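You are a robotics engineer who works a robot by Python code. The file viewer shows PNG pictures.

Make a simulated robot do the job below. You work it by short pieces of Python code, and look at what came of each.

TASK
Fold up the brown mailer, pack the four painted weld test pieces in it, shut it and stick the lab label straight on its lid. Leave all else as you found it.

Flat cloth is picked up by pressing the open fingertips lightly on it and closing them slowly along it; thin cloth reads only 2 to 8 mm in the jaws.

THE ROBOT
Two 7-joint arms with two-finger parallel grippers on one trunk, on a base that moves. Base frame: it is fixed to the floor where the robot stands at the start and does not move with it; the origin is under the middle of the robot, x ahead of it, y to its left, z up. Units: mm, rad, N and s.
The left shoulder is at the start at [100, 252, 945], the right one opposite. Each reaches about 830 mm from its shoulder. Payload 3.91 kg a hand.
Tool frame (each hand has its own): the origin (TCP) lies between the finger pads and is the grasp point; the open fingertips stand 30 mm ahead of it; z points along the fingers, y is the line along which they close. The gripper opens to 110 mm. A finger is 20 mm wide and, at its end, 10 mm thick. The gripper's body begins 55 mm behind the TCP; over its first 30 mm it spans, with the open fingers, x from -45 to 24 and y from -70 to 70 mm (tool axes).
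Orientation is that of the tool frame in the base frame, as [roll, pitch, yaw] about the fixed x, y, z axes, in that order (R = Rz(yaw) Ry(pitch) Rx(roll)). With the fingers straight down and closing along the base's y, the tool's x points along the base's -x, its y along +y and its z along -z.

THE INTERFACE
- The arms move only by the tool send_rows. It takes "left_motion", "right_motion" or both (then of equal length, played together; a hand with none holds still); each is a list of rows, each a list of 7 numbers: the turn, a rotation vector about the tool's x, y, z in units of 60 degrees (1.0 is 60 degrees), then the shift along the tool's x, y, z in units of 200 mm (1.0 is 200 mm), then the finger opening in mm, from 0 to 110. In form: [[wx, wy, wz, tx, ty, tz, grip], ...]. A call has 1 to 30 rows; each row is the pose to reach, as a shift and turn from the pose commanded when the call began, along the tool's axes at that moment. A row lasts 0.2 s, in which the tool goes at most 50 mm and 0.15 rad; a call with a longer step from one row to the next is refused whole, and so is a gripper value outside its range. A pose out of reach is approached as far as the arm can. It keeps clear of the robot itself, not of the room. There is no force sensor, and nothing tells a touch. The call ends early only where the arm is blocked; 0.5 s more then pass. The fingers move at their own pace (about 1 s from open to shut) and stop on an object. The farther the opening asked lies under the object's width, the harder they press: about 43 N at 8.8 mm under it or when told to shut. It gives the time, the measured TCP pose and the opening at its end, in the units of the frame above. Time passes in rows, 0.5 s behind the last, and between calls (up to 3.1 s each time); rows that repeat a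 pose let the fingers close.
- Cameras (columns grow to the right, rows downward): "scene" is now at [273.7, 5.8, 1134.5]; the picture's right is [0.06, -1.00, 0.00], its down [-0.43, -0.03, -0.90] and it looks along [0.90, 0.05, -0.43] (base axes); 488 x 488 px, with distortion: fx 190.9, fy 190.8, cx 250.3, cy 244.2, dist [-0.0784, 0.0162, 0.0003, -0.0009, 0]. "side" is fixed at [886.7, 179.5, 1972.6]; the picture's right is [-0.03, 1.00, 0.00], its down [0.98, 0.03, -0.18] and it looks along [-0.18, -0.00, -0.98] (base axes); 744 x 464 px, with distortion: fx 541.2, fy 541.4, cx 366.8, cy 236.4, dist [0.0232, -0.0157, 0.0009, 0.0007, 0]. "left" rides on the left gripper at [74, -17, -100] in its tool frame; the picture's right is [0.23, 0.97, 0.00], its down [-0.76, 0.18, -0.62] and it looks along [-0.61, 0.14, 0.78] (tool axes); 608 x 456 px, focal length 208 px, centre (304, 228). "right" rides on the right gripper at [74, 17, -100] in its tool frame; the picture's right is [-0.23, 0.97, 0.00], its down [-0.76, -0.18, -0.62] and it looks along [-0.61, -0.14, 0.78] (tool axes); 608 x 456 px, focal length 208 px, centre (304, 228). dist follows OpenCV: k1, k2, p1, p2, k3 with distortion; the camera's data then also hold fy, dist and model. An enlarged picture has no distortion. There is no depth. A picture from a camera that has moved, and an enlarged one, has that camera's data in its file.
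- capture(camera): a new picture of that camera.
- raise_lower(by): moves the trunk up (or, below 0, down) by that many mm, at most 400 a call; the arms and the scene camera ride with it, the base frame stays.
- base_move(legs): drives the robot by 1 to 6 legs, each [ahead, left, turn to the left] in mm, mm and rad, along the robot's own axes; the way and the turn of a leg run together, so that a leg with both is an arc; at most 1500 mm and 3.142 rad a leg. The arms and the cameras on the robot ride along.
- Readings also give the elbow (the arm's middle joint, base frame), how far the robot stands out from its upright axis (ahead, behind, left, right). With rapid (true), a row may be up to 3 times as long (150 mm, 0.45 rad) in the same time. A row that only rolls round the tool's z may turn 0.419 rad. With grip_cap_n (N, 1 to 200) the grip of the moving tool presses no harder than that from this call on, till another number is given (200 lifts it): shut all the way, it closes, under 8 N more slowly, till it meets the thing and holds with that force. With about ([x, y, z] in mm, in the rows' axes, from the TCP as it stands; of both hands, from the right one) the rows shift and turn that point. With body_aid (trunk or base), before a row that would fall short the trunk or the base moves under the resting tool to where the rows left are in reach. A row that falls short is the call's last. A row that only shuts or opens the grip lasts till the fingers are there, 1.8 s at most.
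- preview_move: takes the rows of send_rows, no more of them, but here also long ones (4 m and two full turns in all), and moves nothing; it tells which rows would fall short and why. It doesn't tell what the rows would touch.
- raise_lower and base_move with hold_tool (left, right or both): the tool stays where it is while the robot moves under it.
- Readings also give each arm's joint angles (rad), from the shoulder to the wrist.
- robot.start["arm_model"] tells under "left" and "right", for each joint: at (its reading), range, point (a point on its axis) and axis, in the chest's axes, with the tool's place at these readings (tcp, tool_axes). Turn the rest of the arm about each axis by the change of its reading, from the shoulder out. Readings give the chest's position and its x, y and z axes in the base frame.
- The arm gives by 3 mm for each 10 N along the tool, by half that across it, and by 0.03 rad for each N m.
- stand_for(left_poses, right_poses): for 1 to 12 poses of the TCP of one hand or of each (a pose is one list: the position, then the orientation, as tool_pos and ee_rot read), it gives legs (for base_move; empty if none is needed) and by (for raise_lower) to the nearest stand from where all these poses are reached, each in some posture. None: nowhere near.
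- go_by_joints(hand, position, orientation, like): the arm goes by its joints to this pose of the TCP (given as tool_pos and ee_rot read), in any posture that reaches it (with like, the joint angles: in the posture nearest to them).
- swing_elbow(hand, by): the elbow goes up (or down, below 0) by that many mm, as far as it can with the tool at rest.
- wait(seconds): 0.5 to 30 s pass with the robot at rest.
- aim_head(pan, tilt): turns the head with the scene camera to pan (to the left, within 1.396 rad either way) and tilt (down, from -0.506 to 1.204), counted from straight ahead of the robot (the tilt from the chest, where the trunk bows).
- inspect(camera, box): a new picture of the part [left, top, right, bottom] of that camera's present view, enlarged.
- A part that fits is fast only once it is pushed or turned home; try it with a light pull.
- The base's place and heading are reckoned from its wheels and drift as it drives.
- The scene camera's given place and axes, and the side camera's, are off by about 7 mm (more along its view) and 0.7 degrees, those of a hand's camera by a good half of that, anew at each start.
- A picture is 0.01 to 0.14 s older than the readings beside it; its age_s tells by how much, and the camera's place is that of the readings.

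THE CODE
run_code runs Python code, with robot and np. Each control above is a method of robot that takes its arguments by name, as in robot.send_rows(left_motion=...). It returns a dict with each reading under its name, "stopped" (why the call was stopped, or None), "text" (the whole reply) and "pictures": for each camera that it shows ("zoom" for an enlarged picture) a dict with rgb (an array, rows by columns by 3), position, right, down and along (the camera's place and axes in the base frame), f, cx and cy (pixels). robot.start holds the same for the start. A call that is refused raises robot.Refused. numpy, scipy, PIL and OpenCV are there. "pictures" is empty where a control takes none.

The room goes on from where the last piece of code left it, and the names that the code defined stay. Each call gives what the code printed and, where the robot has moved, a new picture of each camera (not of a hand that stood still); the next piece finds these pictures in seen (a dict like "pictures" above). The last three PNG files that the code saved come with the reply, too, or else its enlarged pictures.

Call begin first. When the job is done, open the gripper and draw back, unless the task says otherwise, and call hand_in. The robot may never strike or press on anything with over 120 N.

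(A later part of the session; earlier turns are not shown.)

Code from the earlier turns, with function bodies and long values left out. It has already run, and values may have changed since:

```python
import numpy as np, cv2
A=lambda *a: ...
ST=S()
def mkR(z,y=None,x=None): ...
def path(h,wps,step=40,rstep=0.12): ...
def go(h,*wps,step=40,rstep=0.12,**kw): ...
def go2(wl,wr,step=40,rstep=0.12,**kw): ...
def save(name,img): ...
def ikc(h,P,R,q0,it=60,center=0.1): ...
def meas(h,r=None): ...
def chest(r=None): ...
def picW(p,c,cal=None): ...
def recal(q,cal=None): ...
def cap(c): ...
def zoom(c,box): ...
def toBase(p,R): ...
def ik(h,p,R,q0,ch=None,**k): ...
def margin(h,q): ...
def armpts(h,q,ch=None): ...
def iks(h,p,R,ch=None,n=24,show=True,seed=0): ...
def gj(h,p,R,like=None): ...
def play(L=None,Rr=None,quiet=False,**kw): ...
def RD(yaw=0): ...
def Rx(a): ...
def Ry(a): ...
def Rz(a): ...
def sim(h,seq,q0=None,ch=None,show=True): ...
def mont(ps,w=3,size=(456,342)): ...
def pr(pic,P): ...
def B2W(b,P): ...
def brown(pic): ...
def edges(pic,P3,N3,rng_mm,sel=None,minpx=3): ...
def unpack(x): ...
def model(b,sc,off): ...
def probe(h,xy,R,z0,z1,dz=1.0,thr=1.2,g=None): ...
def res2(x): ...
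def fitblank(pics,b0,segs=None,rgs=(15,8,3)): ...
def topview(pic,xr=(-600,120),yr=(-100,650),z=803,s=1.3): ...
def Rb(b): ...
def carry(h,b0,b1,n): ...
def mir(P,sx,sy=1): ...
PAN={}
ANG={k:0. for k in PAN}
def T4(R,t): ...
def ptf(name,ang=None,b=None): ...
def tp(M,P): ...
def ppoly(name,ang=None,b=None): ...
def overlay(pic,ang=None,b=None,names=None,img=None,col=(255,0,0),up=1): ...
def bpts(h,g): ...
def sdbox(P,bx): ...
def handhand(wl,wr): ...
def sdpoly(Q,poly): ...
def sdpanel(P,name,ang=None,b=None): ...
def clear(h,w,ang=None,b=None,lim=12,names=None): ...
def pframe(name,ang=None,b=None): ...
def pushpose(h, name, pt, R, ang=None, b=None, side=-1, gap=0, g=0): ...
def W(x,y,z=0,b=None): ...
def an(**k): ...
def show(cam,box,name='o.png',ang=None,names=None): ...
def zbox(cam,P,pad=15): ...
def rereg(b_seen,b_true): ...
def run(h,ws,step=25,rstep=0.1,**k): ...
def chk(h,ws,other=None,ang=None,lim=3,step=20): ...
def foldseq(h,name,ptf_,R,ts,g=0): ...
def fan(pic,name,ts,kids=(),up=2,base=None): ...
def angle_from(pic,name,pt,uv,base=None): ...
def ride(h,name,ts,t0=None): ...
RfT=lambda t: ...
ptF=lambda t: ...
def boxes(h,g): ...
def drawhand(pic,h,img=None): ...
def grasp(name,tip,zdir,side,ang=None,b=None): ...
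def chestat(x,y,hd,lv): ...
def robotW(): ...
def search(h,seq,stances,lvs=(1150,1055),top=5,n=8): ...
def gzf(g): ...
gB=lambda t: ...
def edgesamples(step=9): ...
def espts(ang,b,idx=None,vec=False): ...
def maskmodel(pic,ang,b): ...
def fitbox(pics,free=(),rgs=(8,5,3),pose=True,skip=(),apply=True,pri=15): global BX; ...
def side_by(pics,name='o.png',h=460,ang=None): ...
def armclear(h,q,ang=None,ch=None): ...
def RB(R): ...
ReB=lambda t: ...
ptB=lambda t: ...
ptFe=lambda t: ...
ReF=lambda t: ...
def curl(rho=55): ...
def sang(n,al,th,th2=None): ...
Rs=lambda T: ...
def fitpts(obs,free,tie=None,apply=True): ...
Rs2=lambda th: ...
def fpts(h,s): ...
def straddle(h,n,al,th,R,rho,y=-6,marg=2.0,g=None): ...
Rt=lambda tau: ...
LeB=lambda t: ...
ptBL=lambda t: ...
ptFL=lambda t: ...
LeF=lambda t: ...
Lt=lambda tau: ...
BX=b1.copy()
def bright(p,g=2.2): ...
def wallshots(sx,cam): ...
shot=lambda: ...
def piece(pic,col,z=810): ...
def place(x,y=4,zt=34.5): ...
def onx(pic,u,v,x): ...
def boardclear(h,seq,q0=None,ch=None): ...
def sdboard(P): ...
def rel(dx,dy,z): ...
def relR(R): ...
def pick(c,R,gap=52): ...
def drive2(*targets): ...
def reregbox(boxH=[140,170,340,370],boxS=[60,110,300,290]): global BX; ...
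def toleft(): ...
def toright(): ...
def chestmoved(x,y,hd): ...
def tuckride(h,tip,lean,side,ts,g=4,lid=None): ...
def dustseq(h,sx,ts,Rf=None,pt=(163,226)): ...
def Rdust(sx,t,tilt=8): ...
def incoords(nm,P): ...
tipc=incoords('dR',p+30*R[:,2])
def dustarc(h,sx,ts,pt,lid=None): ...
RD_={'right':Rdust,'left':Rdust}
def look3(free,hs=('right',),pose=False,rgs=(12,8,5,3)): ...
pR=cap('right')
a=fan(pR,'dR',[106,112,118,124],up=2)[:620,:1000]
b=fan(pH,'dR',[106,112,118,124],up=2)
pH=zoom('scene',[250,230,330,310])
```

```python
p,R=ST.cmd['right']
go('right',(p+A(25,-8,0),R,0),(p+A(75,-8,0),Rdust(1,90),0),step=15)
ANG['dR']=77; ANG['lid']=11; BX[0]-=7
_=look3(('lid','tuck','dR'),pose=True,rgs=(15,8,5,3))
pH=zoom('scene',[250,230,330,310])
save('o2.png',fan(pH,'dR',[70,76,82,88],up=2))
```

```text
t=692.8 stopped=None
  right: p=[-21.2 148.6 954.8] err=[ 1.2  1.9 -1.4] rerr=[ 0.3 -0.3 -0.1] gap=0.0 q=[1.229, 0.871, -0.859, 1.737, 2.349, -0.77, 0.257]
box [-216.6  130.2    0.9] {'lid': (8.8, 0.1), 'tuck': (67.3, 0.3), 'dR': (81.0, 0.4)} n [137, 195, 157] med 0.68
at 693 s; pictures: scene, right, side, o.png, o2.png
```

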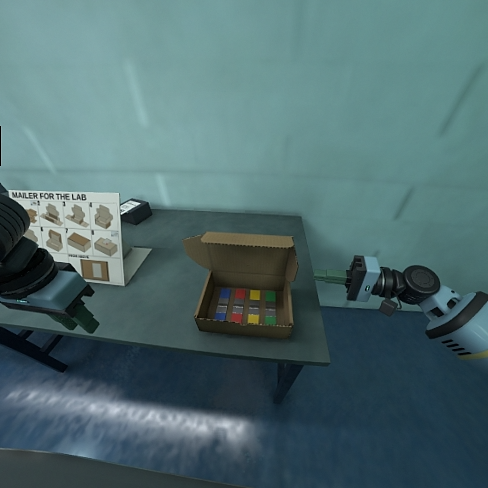

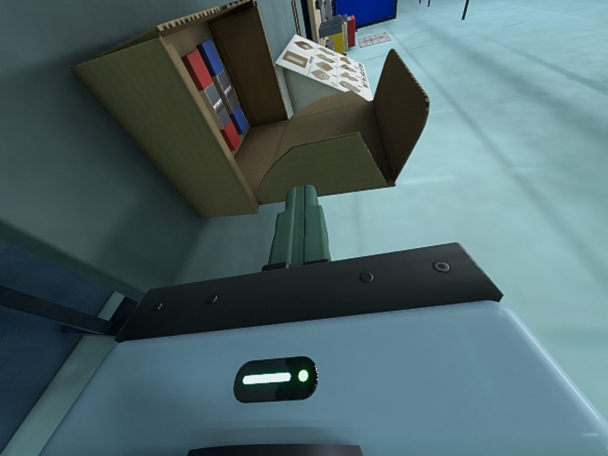

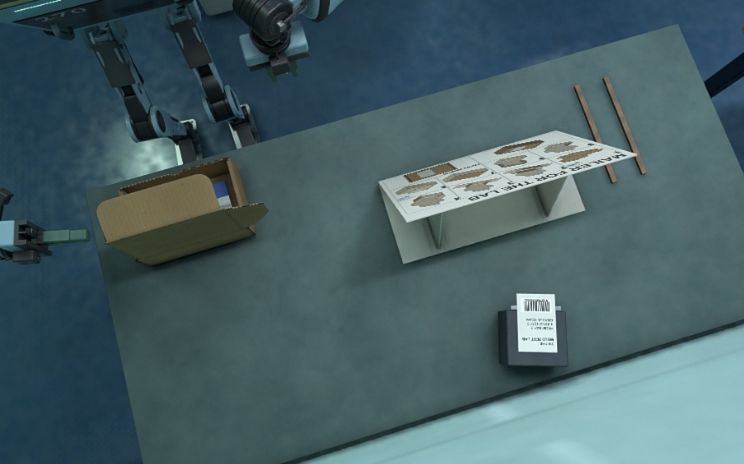

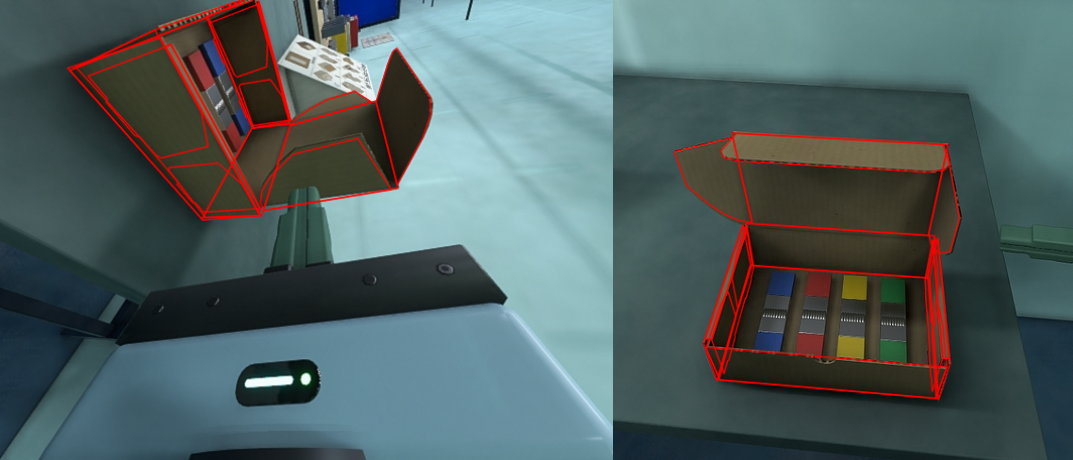

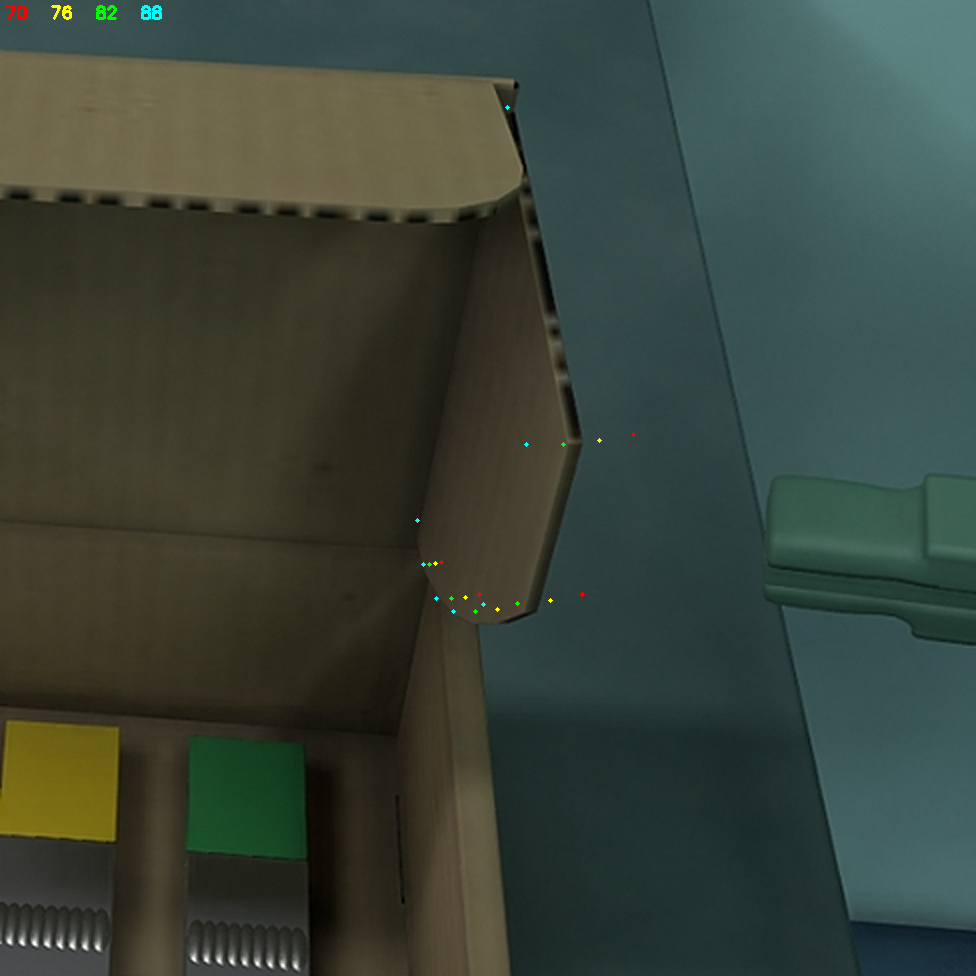

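```python
def panelview(pic,nm,xr,yr,s=5,off=0):
    M=ptf(nm); xs=np.arange(xr[0],xr[1],1/s); ys=np.arange(yr[0],yr[1],1/s)
    X,Y=np.meshgrid(xs,ys); P=np.c_[X.ravel(),Y.ravel(),np.full(X.size,off)]@M[:3,:3].T+M[:3,3]
    uv=pr(pic,P).reshape(*X.shape,2).astype(np.float32); im=cv2.remap(pic['rgb'],uv[...,0],uv[...,1],cv2.INTER_CUBIC)
    im=np.clip(im.astype(float)*1.6,0,255).astype(np.uint8)
    Q=((A(PAN[nm][3])-A(xr[0],yr[0]))*s).astype(np.int32); cv2.polylines(im,[Q],True,(255,0,0),1)
    return im
zR=zoom('right',[230,100,420,240])
im=panelview(zR,'dR',(95,190),(140,310),off=-1.4)
im2=panelview(zoom('scene',[160,200,240,290]),'dL',(-190,-95),(140,310),off=1.4)
save('o.png',np.hstack([im,im2]))
def RdustL(sx,t):
    tilt=np.radians(np.interp(t,[0,50,105],[40,28,8])); b=np.radians(np.interp(t,[0,45,140],[6,10,22])); c=np.cos(tilt)
    return RB(mkR([-sx*np.cos(b)*c,np.sin(b)*c,-np.sin(tilt)],x=[0,-1,0]))
RD_['left']=RdustL
tsL=np.arange(0,140,9)
LW=dustarc('left',-1,tsL,(-165,230))
p1,R1,_=LW[0]
appL=[(A(-480,60,1080),RD(0),0),(A(-470,200,1080),R1,0),(p1+A(-35,20,35),R1,0),(p1+A(0,14,0),R1,0)]
chk('left',appL,lim=10)
sq=path('left',appL+LW,20); sim('left',sq); print(boardclear('left',sq,None,None))
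for t,w in zip(tsL,LW): print(t,w[0].round(),clear('left',w,an(dL=t),lim=10))
```

```text
left worst err 0.0 min margins [0.71, 1.24, 1.2, 0.18, 0.64, 0.12, 1.97] end q [1.72, 0.86, -1.1, 1.35, 2.06, -1.27, 0.42]
  near: {} hands: (330.0, 'tip-1', 'tip1')
left worst err 0.0 min margins [0.71, 1.24, 1.2, 0.18, 0.64, 0.12, 1.97] end q [1.0, 0.88, -0.63, 1.9, 2.02, -0.6, 0.51]
left worst err 0.0 min margins [0.71, 1.24, 1.2, 0.18, 0.64, 0.12, 1.97] end q [1.0, 0.88, -0.63, 1.9, 2.02, -0.6, 0.51]
  board clearance (48, 'wrist') elbow x min -732.0
(48, 'wrist')
0 [-406.  210.  975.] [(0.0, 'tipb1', 'dL'), (0.9, 'fin-1', 'dL'), (8.2, 'fin1', 'dL')]
9 [-407.  200.  973.] [(-0.0, 'tipb-1', 'dL'), (0.3, 'wrist', 'board'), (1.1, 'fin-1', 'dL')]
18 [-407.  190.  971.] [(-7.1, 'wrist', 'board'), (-0.0, 'tipb-1', 'dL'), (3.1, 'fin-1', 'dL')]
27 [-405.  180.  969.] [(-11.4, 'wrist', 'board'), (-0.0, 'tip-1', 'dL'), (5.4, 'fin-1', 'dL')]
36 [-402.  171.  968.] [(-12.0, 'wrist', 'board'), (0.0, 'tip-1', 'dL'), (8.2, 'fin-1', 'dL')]
45 [-398.  163.  966.] [(-10.8, 'wrist', 'board'), (0.0, 'tip-1', 'dL')]
54 [-392.  155.  964.] [(-0.7, 'wrist', 'board'), (-0.0, 'tip-1', 'dL')]
63 [-385.  149.  962.] [(-0.0, 'tip-1', 'dL')]
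72 [-377.  143.  960.] [(0.0, 'tip-1', 'dL')]
81 [-368.  139.  958.] [(0.0, 'tip-1', 'dL')]
90 [-358.  137.  956.] [(-0.0, 'tip-1', 'dL')]
99 [-348.  136.  954.] [(0.0, 'tip-1', 'dL')]
108 [-338.  138.  953.] [(0.0, 'tip-1', 'dL')]
117 [-330.  140.  954.] [(-0.0, 'tip-1', 'dL')]
126 [-323.  143.  954.] [(-0.0, 'tip-1', 'dL')]
135 [-316.  147.  954.] [(0.0, 'tip-1', 'dL')]
at 693 s; pictures: o.png
```

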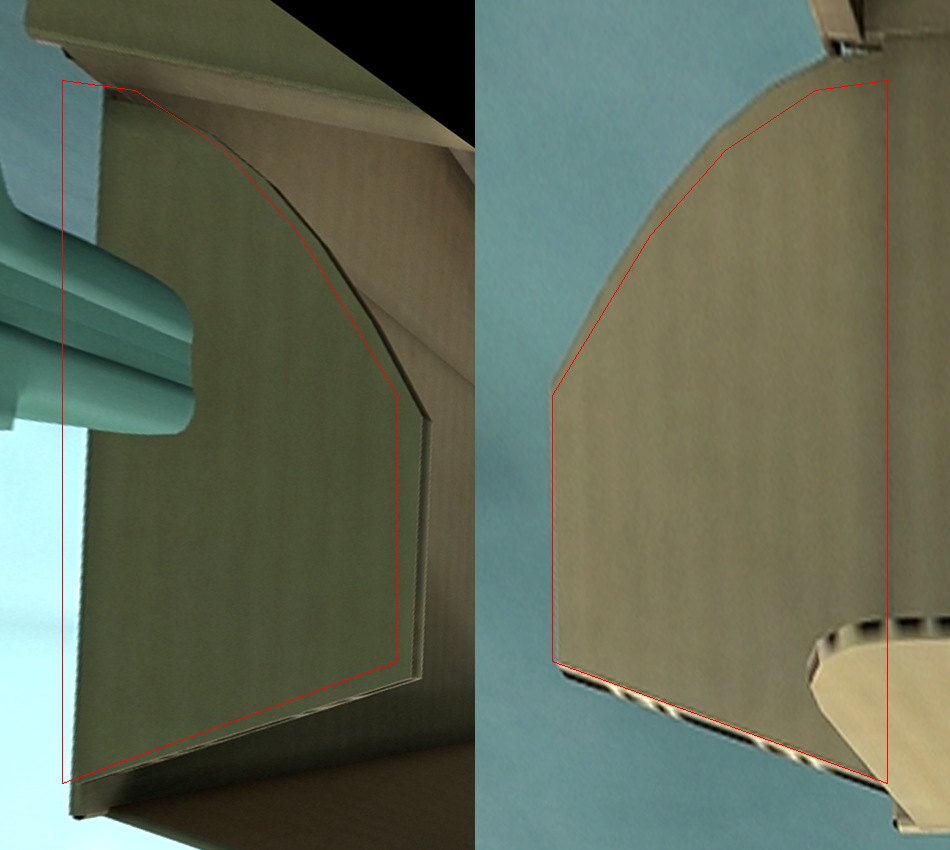

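```python
pS=zoom('side',[60,110,300,290]); pH=zoom('scene',[160,180,340,360]); pR=cap('right'); zR=zoom('right',[60,0,460,300])
ANG['B']=90; ANG['lid']=4
fitbox([pS,pH,zR],('B','lid','tuck','dR','dL','F'),rgs=(8,5,3,3))
save('o2.png',overlay(zR,up=2))
zR2=zoom('right',[230,100,420,240])
im=panelview(zR2,'dR',(95,190),(140,310),off=-1.4)
im2=panelview(zoom('scene',[160,200,240,290]),'dL',(-190,-95),(140,310),off=1.4)
save('o.png',np.hstack([im,im2]))
```

```text
box [-216.2  130.4    0.6] {'B': (91.0, 0.4), 'lid': (2.3, 0.6), 'tuck': (70.2, 0.3), 'dR': (82.3, 0.4), 'dL': (0.2, 0.5), 'F': (86.9, 0.2)} n [128, 194, 142] med 0.46
at 693 s; pictures: o2.png, o.png
```

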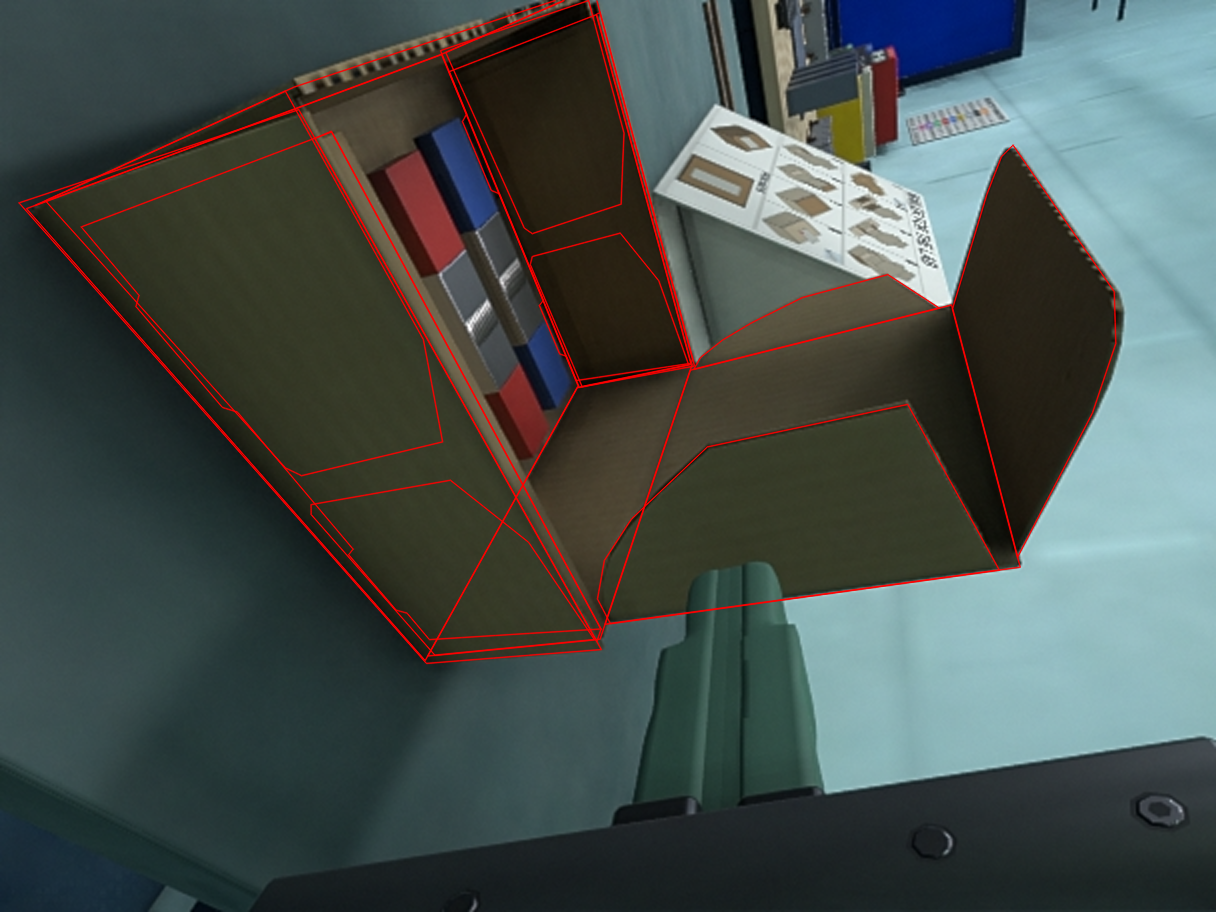

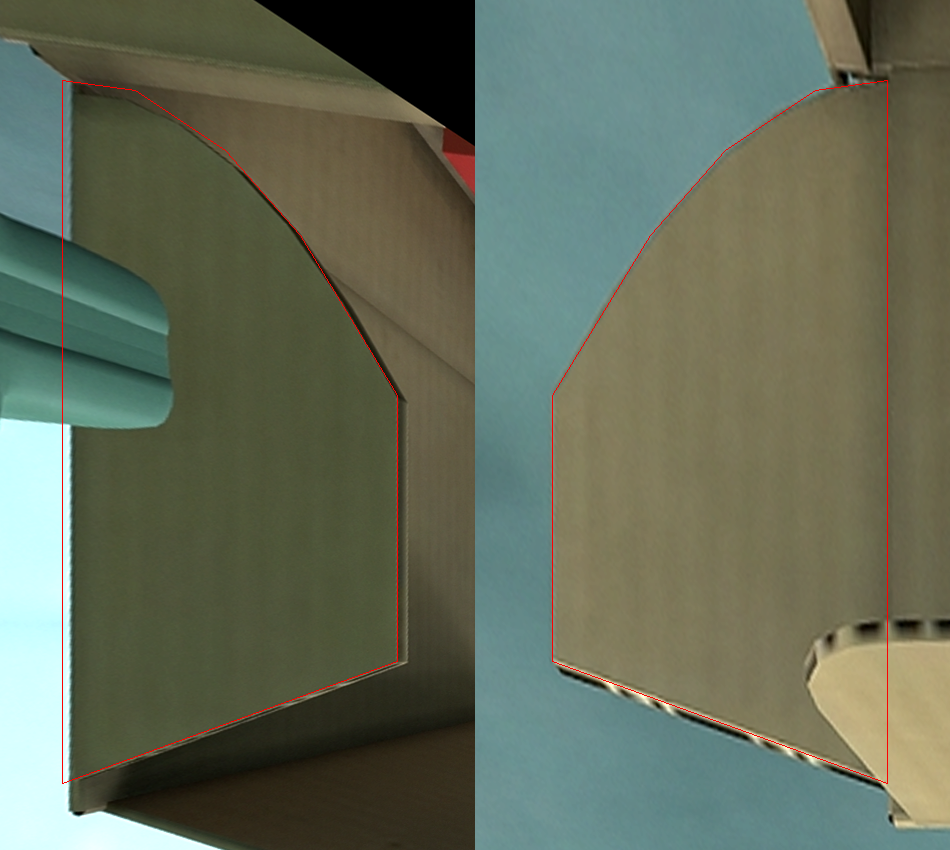

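```python
tsL=np.arange(0,104,8.5)
LW=[dustarc('left',-1,[t],(-163,230),lid=np.interp(t,[0,25],[ANG['lid'],9]))[0] for t in tsL]
p1,R1,_=LW[0]
appL=[(A(-480,60,1090),RD(0),0),(A(-470,200,1090),R1,0),(p1+A(-35,20,35),R1,0),(p1+A(0,14,0),R1,0)]
chk('left',appL,lim=10)
sq=path('left',appL+LW,20); e,_=sim('left',sq); bc=boardclear('left',sq,None,None)
assert e<1 and bc[0]>25
run('left',appL,step=35)
run('left',LW,step=12)
ANG['dL']=100; ANG['lid']=9
_=look3(('B','lid','tuck','dL'),hs=('left',),pose=True)
```

```text
left worst err 0.0 min margins [0.69, 1.24, 1.2, 0.18, 0.64, 0.1, 1.97] end q [1.72, 0.86, -1.1, 1.36, 2.07, -1.27, 0.42]
  near: {} hands: (327.0, 'tip-1', 'tip1')
left worst err 0.0 min margins [0.69, 1.24, 1.2, 0.18, 0.63, 0.1, 1.97] end q [0.97, 0.97, -0.61, 1.89, 2.22, -0.7, 0.34]
left worst err 0.0 min margins [0.69, 1.24, 1.2, 0.18, 0.63, 0.1, 1.97] end q [0.97, 0.97, -0.61, 1.89, 2.22, -0.7, 0.34]
  board clearance (50, 'wrist') elbow x min -732.0
t=696.9 stopped=None
  left: p=[-401.8  222.8  973.7] err=[ 1.2 -0.1 -1.1] rerr=[-0.2 -0.1 -0.2] gap=0.3 q=[1.761, 0.873, -1.169, 1.367, 2.105, -1.239, 0.412]
t=700.6 stopped=None
  left: p=[-346.5  127.5  949.5] err=[-2.1 -0.5  0.4] rerr=[ 0.   0.1 -0.2] gap=0.3 q=[1.197, 1.091, -0.939, 1.895, 2.513, -0.572, 0.129]
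box [-215.4  128.2    2. ] {'B': (91.1, 0.4), 'lid': (9.9, 0.5), 'tuck': (70.1, 0.5), 'dL': (99.7, 0.5)} n [130, 203, 191] med 0.42
at 701 s; pictures: scene, left, side, o.png
```

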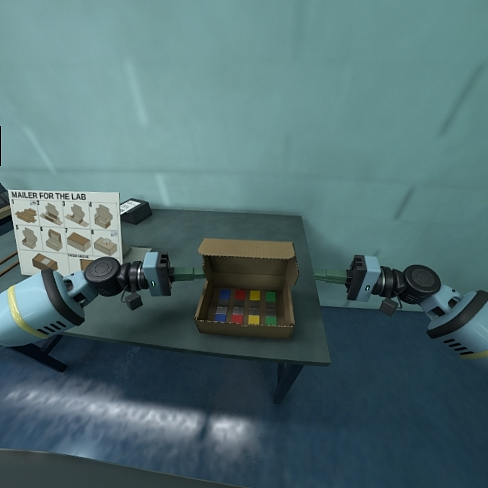

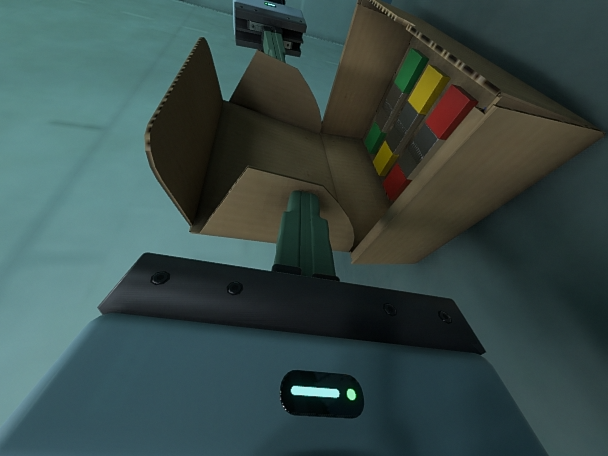

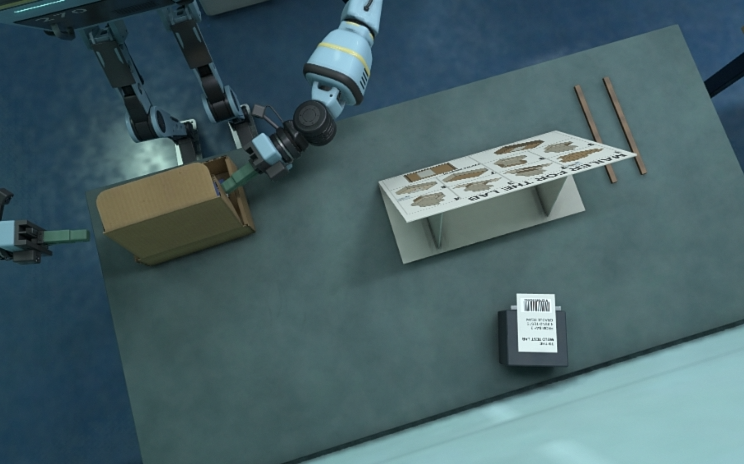

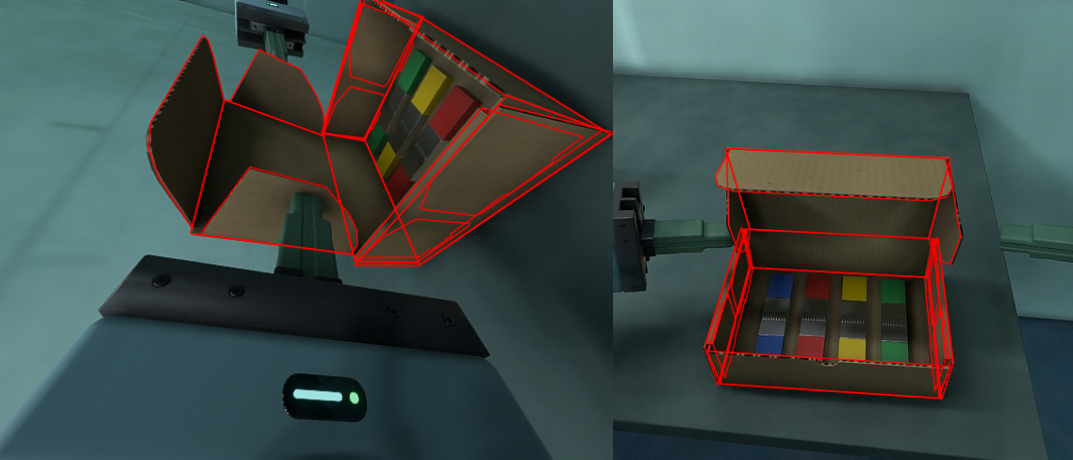

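```python
ws=dustarc('left',-1,[90,80,70,62],(-163,230),lid=8)
ws=[(w[0],ST.cmd['left'][1],0) for w in ws]
run('left',ws+[(ws[-1][0]+A(-35,-5,10),ws[-1][1],0)],step=15)
ANG['dL']=64; ANG['lid']=4
_=look3(('B','lid','tuck','dL','dR'),hs=('left','right'),pose=True)
# back-bend of right flap
Rb=RB(mkR([-0.15,1,-0.1],y=[0,0,1]))
print(Rb.round(2), ST.cmd['right'][1].round(2))
BW=[(pushpose('right','dR',(160,240,0),Rb,an(dR=t),side=+1),Rb,0) for t in (82,74,66,58,52)]
appR=[(A(-20,70,975),Rb,0),(BW[0][0]+A(-12,-45,5),Rb,0),(BW[0][0]+A(-12,0,0),Rb,0)]
chk('right',appR,lim=10)
sim('right',path('right',appR+BW,20))
for t,w in zip((82,74,66,58,52),BW): print(t,w[0].round(),clear('right',w,an(dR=t),lim=10))
```

```text
t=702.6 stopped=None
  left: p=[-420.1  128.9  969.7] err=[-1.3 -1.2  0.7] rerr=[-0.   0.3 -0.1] gap=0.3 q=[1.023, 1.164, -0.661, 1.808, 2.555, -0.798, 0.113]
box [-215.6  128.4    2. ] {'B': (91.1, 0.3), 'lid': (0.6, 0.4), 'tuck': (70.8, 0.3), 'dL': (61.4, 0.4), 'dR': (82.0, 0.4)} n [131, 222, 199, 162] med 0.48
[[-1.  -0.  -0.2]
 [-0.2  0.1  1. ]
 [ 0.   1.  -0.1]] [[-0.2 -0.1 -1. ]
 [-1.   0.   0.2]
 [-0.   1.  -0.1]]
right worst err 11.9 min margins [1.02, 0.87, 0.6, 0.0, 0.17, 0.41, 2.2] end q [1.27, 0.47, -1.29, 2.23, 2.66, 1.41, -0.32]
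  near: {} hands: (213.2, 'tip-1', 'cam')
right worst err 11.9 min margins [1.02, 0.87, 0.6, 0.0, 0.17, 0.41, 2.2] end q [1.14, 0.57, -1.13, 2.28, 2.69, 1.28, -0.4]
82 [-108.  121.  966.] [(0.0, 'tipb-1', 'dR'), (7.2, 'fin1', 'dR'), (9.2, 'fin-1', 'dR')]
74 [-99. 122. 966.] [(-0.0, 'tipb1', 'dR'), (8.6, 'fin1', 'dR')]
66 [-90. 124. 966.] [(0.0, 'tipb1', 'dR'), (9.8, 'fin1', 'dR')]
58 [-83. 127. 966.] [(-0.0, 'tip1', 'dR')]
52 [-78. 130. 967.] [(-0.0, 'tip1', 'dR')]
at 703 s; pictures: scene, left, side, o.png
```

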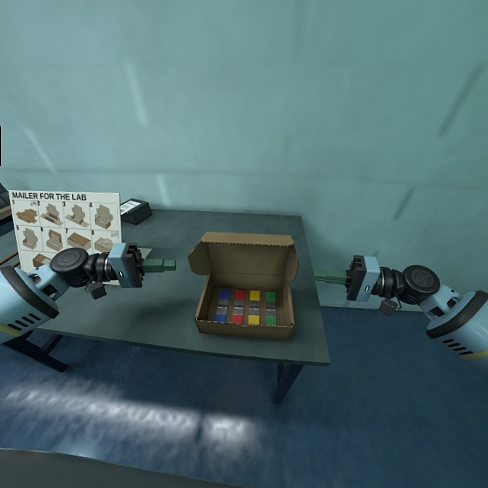

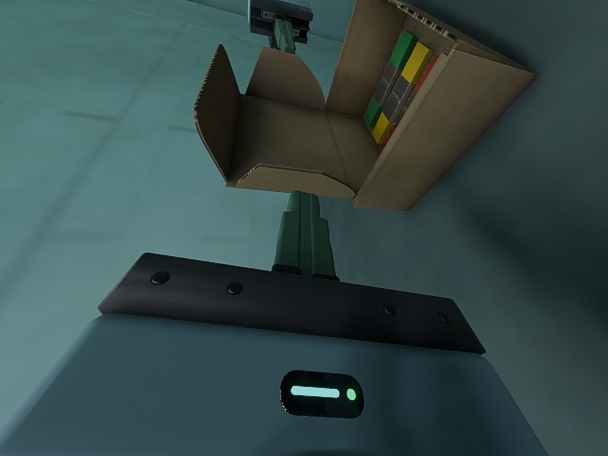

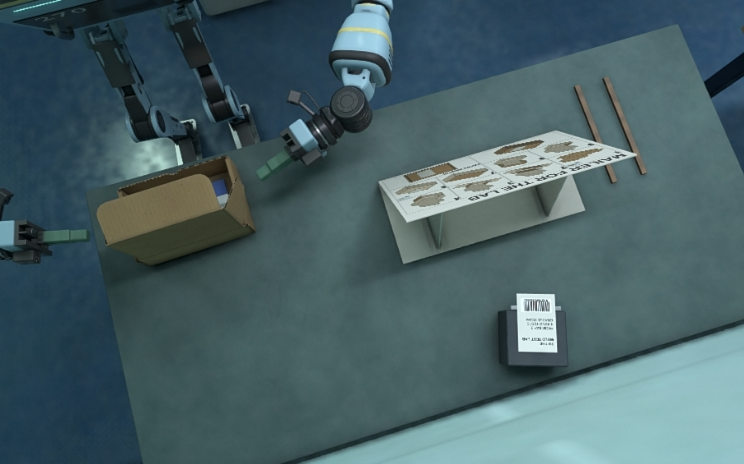

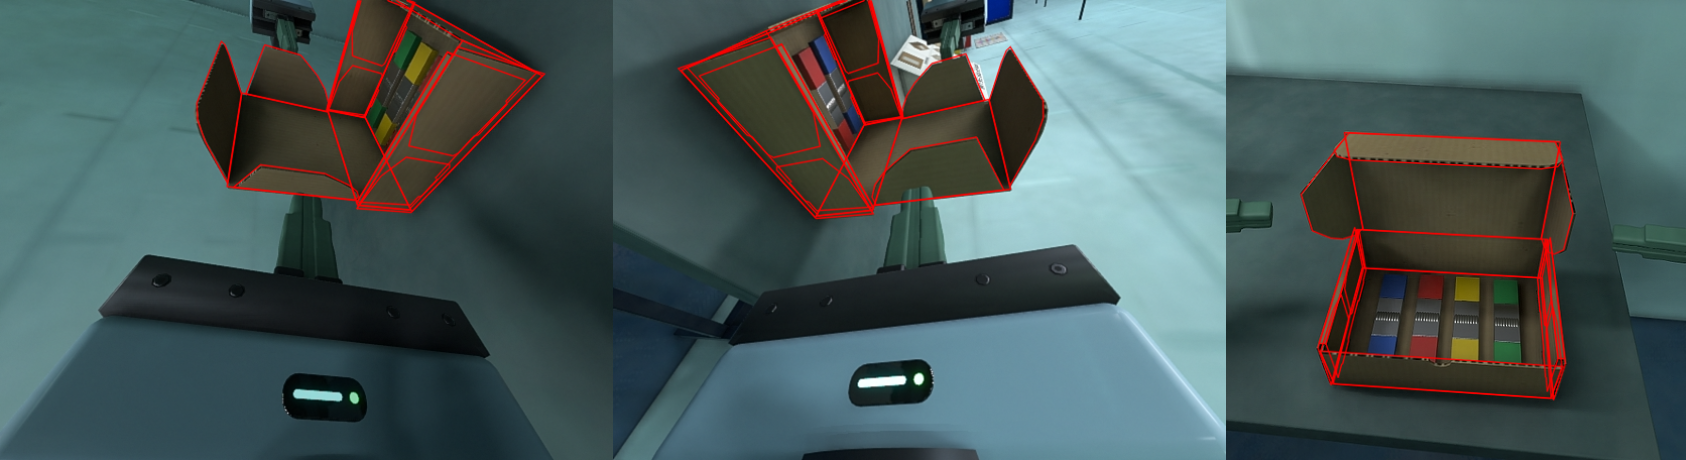

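```python
Rb=RB(mkR([-0.22,1,-0.12],y=[0,0,1])); Rm=RB(mkR([-0.8,0.6,-0.12],y=[0,0,1]))
tb=(82,74,66,58,52)
BW=[(pushpose('right','dR',(160,240,0),Rb,an(dR=t),side=+1),Rb,0) for t in tb]
appR=[(A(-50,100,970),Rm,0),(BW[0][0]+A(-14,-30,2),Rb,0),(BW[0][0]+A(-12,0,0),Rb,0)]
chk('right',appR,lim=10)
e,qq=sim('right',path('right',appR+BW,20))
for t,w in zip(tb,BW): print(t,w[0].round(),clear('right',w,an(dR=t),lim=10))
mm=min(margin('right',q).min() for q in qq); print(mm)
if e<1 and mm>0.05:
    run('right',appR,step=25); run('right',BW,step=8)
    ANG['dR']=55
    _=look3(('lid','dR'),hs=('left','right'),pose=True)
```

```text
right worst err 0.0 min margins [0.98, 0.93, 0.56, 0.13, 0.07, 0.43, 2.18] end q [1.59, 0.55, -1.59, 2.25, 2.79, 1.44, -0.06]
  near: {} hands: (222.8, 'tip-1', 'cam')
right worst err 0.0 min margins [0.98, 0.93, 0.56, 0.13, 0.07, 0.43, 2.18] end q [1.43, 0.69, -1.41, 2.29, 2.77, 1.29, -0.16]
82 [-107.  122.  967.] [(0.1, 'tipb-1', 'dR'), (6.1, 'fin1', 'dR'), (8.4, 'fin-1', 'dR')]
74 [-97. 122. 967.] [(-0.0, 'tipb1', 'dR'), (7.6, 'fin1', 'dR'), (9.9, 'fin-1', 'dR')]
66 [-89. 124. 967.] [(-0.0, 'tipb1', 'dR'), (8.9, 'fin1', 'dR')]
58 [-81. 127. 967.] [(-0.0, 'tip1', 'dR')]
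52 [-76. 130. 967.] [(0.0, 'tip1', 'dR')]
0.07232487638454055
t=706.2 stopped=None
  right: p=[-118.1  122.4  964.4] err=[ 0.5  0.6 -2.5] rerr=[-0.  -0.2 -0.2] gap=0.0 q=[1.82, 0.525, -1.82, 2.253, 2.854, 1.511, 0.136]
t=708.3 stopped=None
  right: p=[-75.  130.2 967.5] err=[1.  0.1 0.4] rerr=[-0.  -0.2  0.1] gap=0.0 q=[1.827, 0.674, -1.838, 2.293, 2.822, 1.405, 0.159]
box [-216.   128.5    2.1] {'lid': (-0.3, 0.1), 'dR': (51.3, 0.4)} n [138, 190, 193, 65] med 0.56
at 708 s; pictures: scene, right, side, o.png
```

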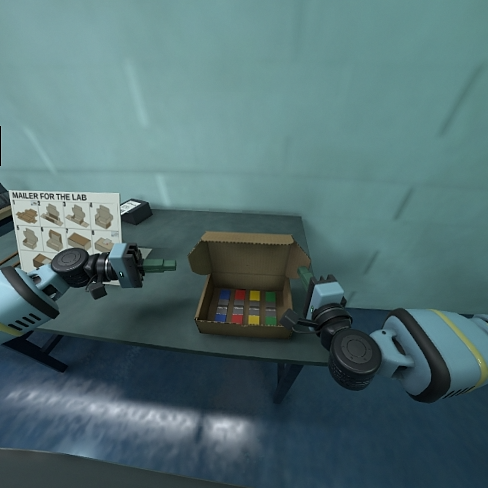

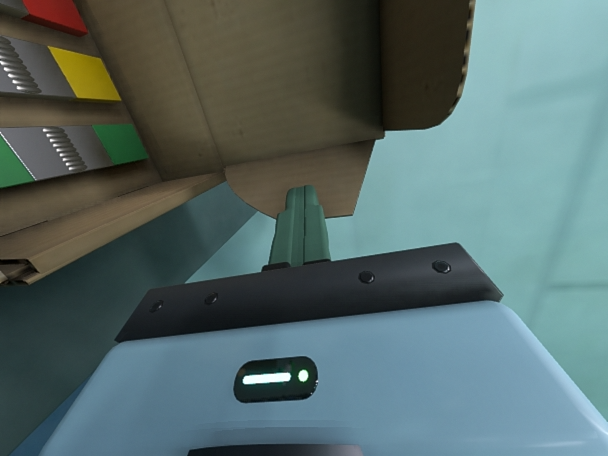

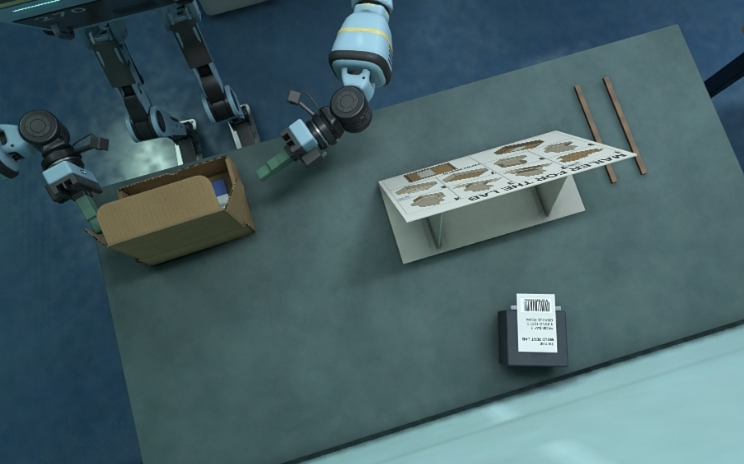

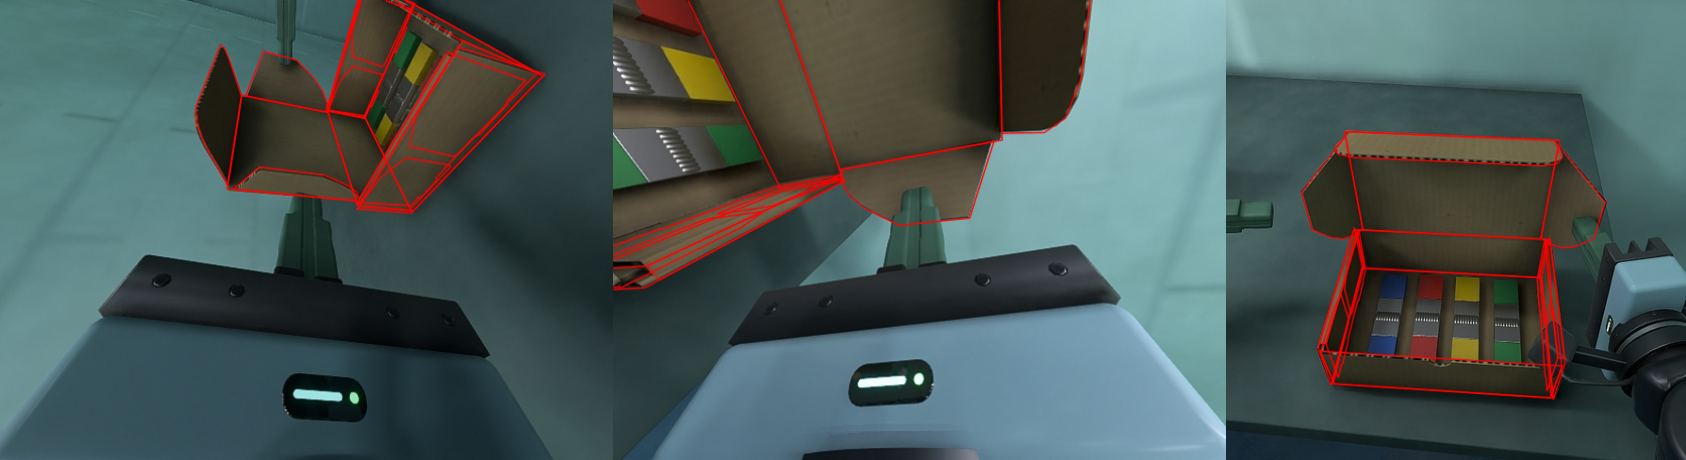

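```python
run('right',[BW[2],BW[1],(BW[1][0]+A(-6,-32,0),Rb,0),(A(-45,92,975),Rm,0),(A(0,120,985),Rdust(1,90),0)],step=20)
ANG['dR']=66
_=look3(('lid','dR','dL'),hs=('left','right'),pose=True)
def Rsq(sx,b=10,tilt=10):
    b=np.radians(b); t=np.radians(tilt)
    return RB(mkR([-sx*np.cos(b)*np.cos(t),np.sin(b)*np.cos(t),-np.sin(t)],x=[0,-1,0]))
def sq(h,sx,t,lid,pt=(154,260),gap=0):
    nm='dR' if sx>0 else 'dL'; R=Rsq(sx)
    return (pushpose(h,nm,(sx*pt[0],pt[1],0),R,an(**{nm:t,'lid':lid}),gap=gap),R,0)
lids=np.arange(0,55,6)
for h,sx in (('left',-1),('right',1)):
    ws=[sq(h,sx,62,0,gap=15)]+[sq(h,sx,t,0) for t in (62,70,80,90,96)]+[sq(h,sx,96,l) for l in lids]
    s_=path(h,ws,20); sim(h,s_)
    if h=='left': boardclear(h,s_,None,None)
    print([clear(h,sq(h,sx,96,l),an(dL=96,dR=96,lid=l),lim=14) for l in (0,42,54)])
```

```text
t=712.6 stopped=None
  right: p=[  2.1 121.4 984.3] err=[ 2.1  1.4 -0.7] rerr=[ 0.1 -0.1  0.2] gap=0.0 q=[1.206, 0.969, -0.796, 1.829, 2.403, -0.827, 0.283]
box [-215.8  128.2    2. ] {'lid': (-0.5, 0.1), 'dR': (69.0, 0.4), 'dL': (61.8, 0.4)} n [131, 220, 200, 210] med 0.73
left worst err 0.0 min margins [1.81, 1.21, 1.92, 0.57, 0.39, 1.03, 2.52] end q [0.66, 0.8, -0.28, 1.93, 2.04, -0.97, 0.36]
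left worst err 0.0 min margins [1.81, 1.21, 1.92, 0.57, 0.39, 1.03, 2.52] end q [0.66, 0.8, -0.28, 1.93, 2.04, -0.97, 0.36]
  board clearance (80, 'wrist') elbow x min -705.0
[[(-0.0, 'tip-1', 'dL')], [(0.0, 'tip-1', 'dL')], [(-0.0, 'tip-1', 'dL'), (11.2, 'tip1', 'bL'), (12.3, 'tip1', 'iL'), (13.5, 'tip1', 'oL')]]
right worst err 0.0 min margins [1.66, 1.06, 1.78, 0.61, 0.53, 1.09, 2.41] end q [0.91, 0.67, -0.6, 1.89, 1.91, -0.85, 0.46]
[[(0.0, 'tip1', 'dR')], [(0.0, 'tip1', 'dR')], [(0.0, 'tip1', 'dR'), (11.2, 'tip-1', 'bR'), (12.3, 'tip-1', 'iR'), (13.5, 'tip-1', 'oR')]]
at 713 s; pictures: scene, right, side, o.png
```

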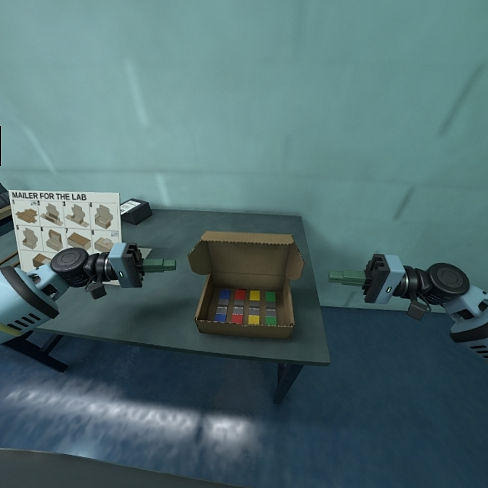

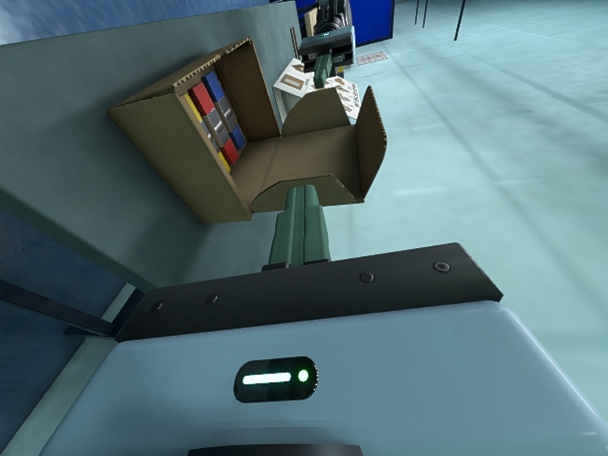

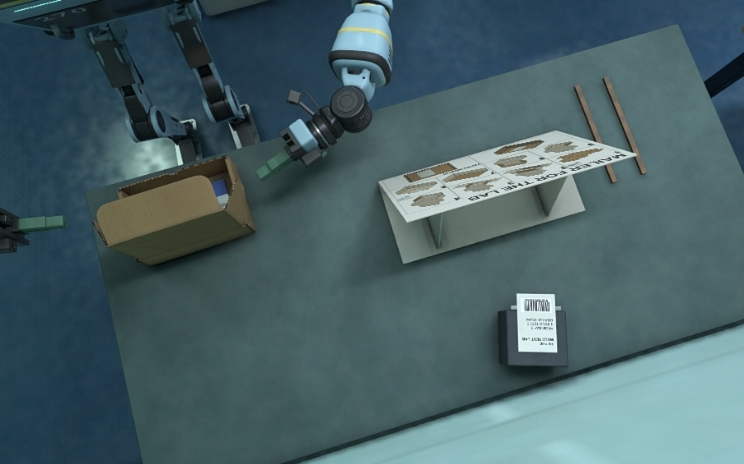

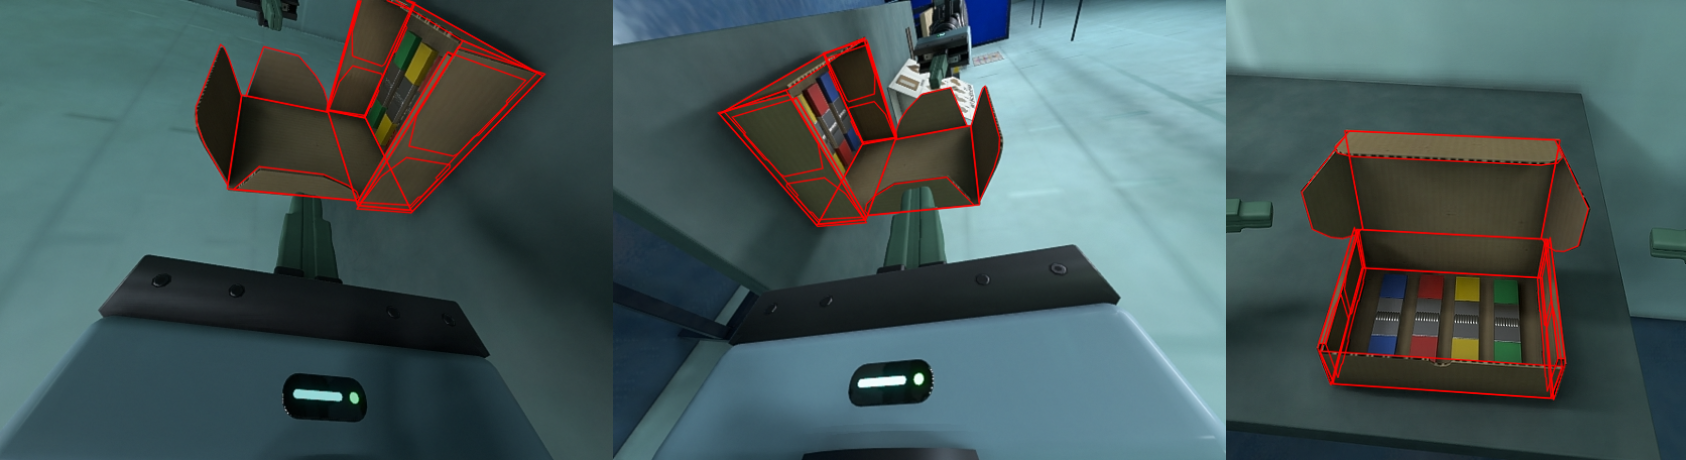

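```python
go2([sq('left',-1,62,0,gap=15)],[sq('right',1,69,0,gap=15)],step=25)
L=[sq('left',-1,t,0) for t in (62,66,72,78,84,90,96)]+[sq('left',-1,96,l) for l in (4,8,12)]
Rr=[sq('right',1,t,0) for t in (69,72,76,81,86,91,97)]+[sq('right',1,97,l) for l in (4,8,12)]
play(L,Rr)
ANG.update(dL=94,dR=94,lid=11)
_=look3(('lid','dR','dL','tuck'),hs=('left','right'),pose=True)
def flapzoom(name='o2.png',ts=(86,90,94,98)):
    z=zoom('scene',[185,225,315,355]); im=fan(z,'dL',ts,up=2); im2=fan(z,'dR',ts,up=2); w=im.shape[1]//2
    save(name,np.hstack([im[:,:w],im2[:,w:]]))
flapzoom()
```

```text
t=713.6 stopped=None
  left: p=[-394.   158.8  989.7] err=[ 1.  -0.3  0.1] rerr=[-0.1 -0.1 -0.2] gap=0.3 q=[1.222, 1.026, -0.74, 1.681, 2.452, -0.937, 0.243]
  right: p=[-43.2 166.1 987.5] err=[ 0.5 -0.2 -2. ] rerr=[ 0.2 -0.1  0.1] gap=0.0 q=[1.36, 0.798, -0.885, 1.679, 2.278, -0.84, 0.377]
t=716.0 stopped=None
  left: p=[-353.7  123.2  976.1] err=[-2.4 -0.5 -0.7] rerr=[ 0.1 -0.1 -0. ] gap=0.3 q=[1.143, 1.045, -0.75, 1.864, 2.391, -0.778, 0.29]
  right: p=[-79.8 131.4 976.7] err=[ 1.4 -1.8 -0.1] rerr=[ 0.3 -0.1 -0. ] gap=0.0 q=[1.318, 0.796, -0.932, 1.824, 2.178, -0.702, 0.461]
box [-215.4  128.     1.9] {'lid': (9.7, 0.1), 'dR': (97.5, 0.5), 'dL': (92.8, 0.4), 'tuck': (69.1, 0.2)} n [134, 206, 200, 186] med 0.54
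at 716 s; pictures: scene, right, left, side, o.png, o2.png
```

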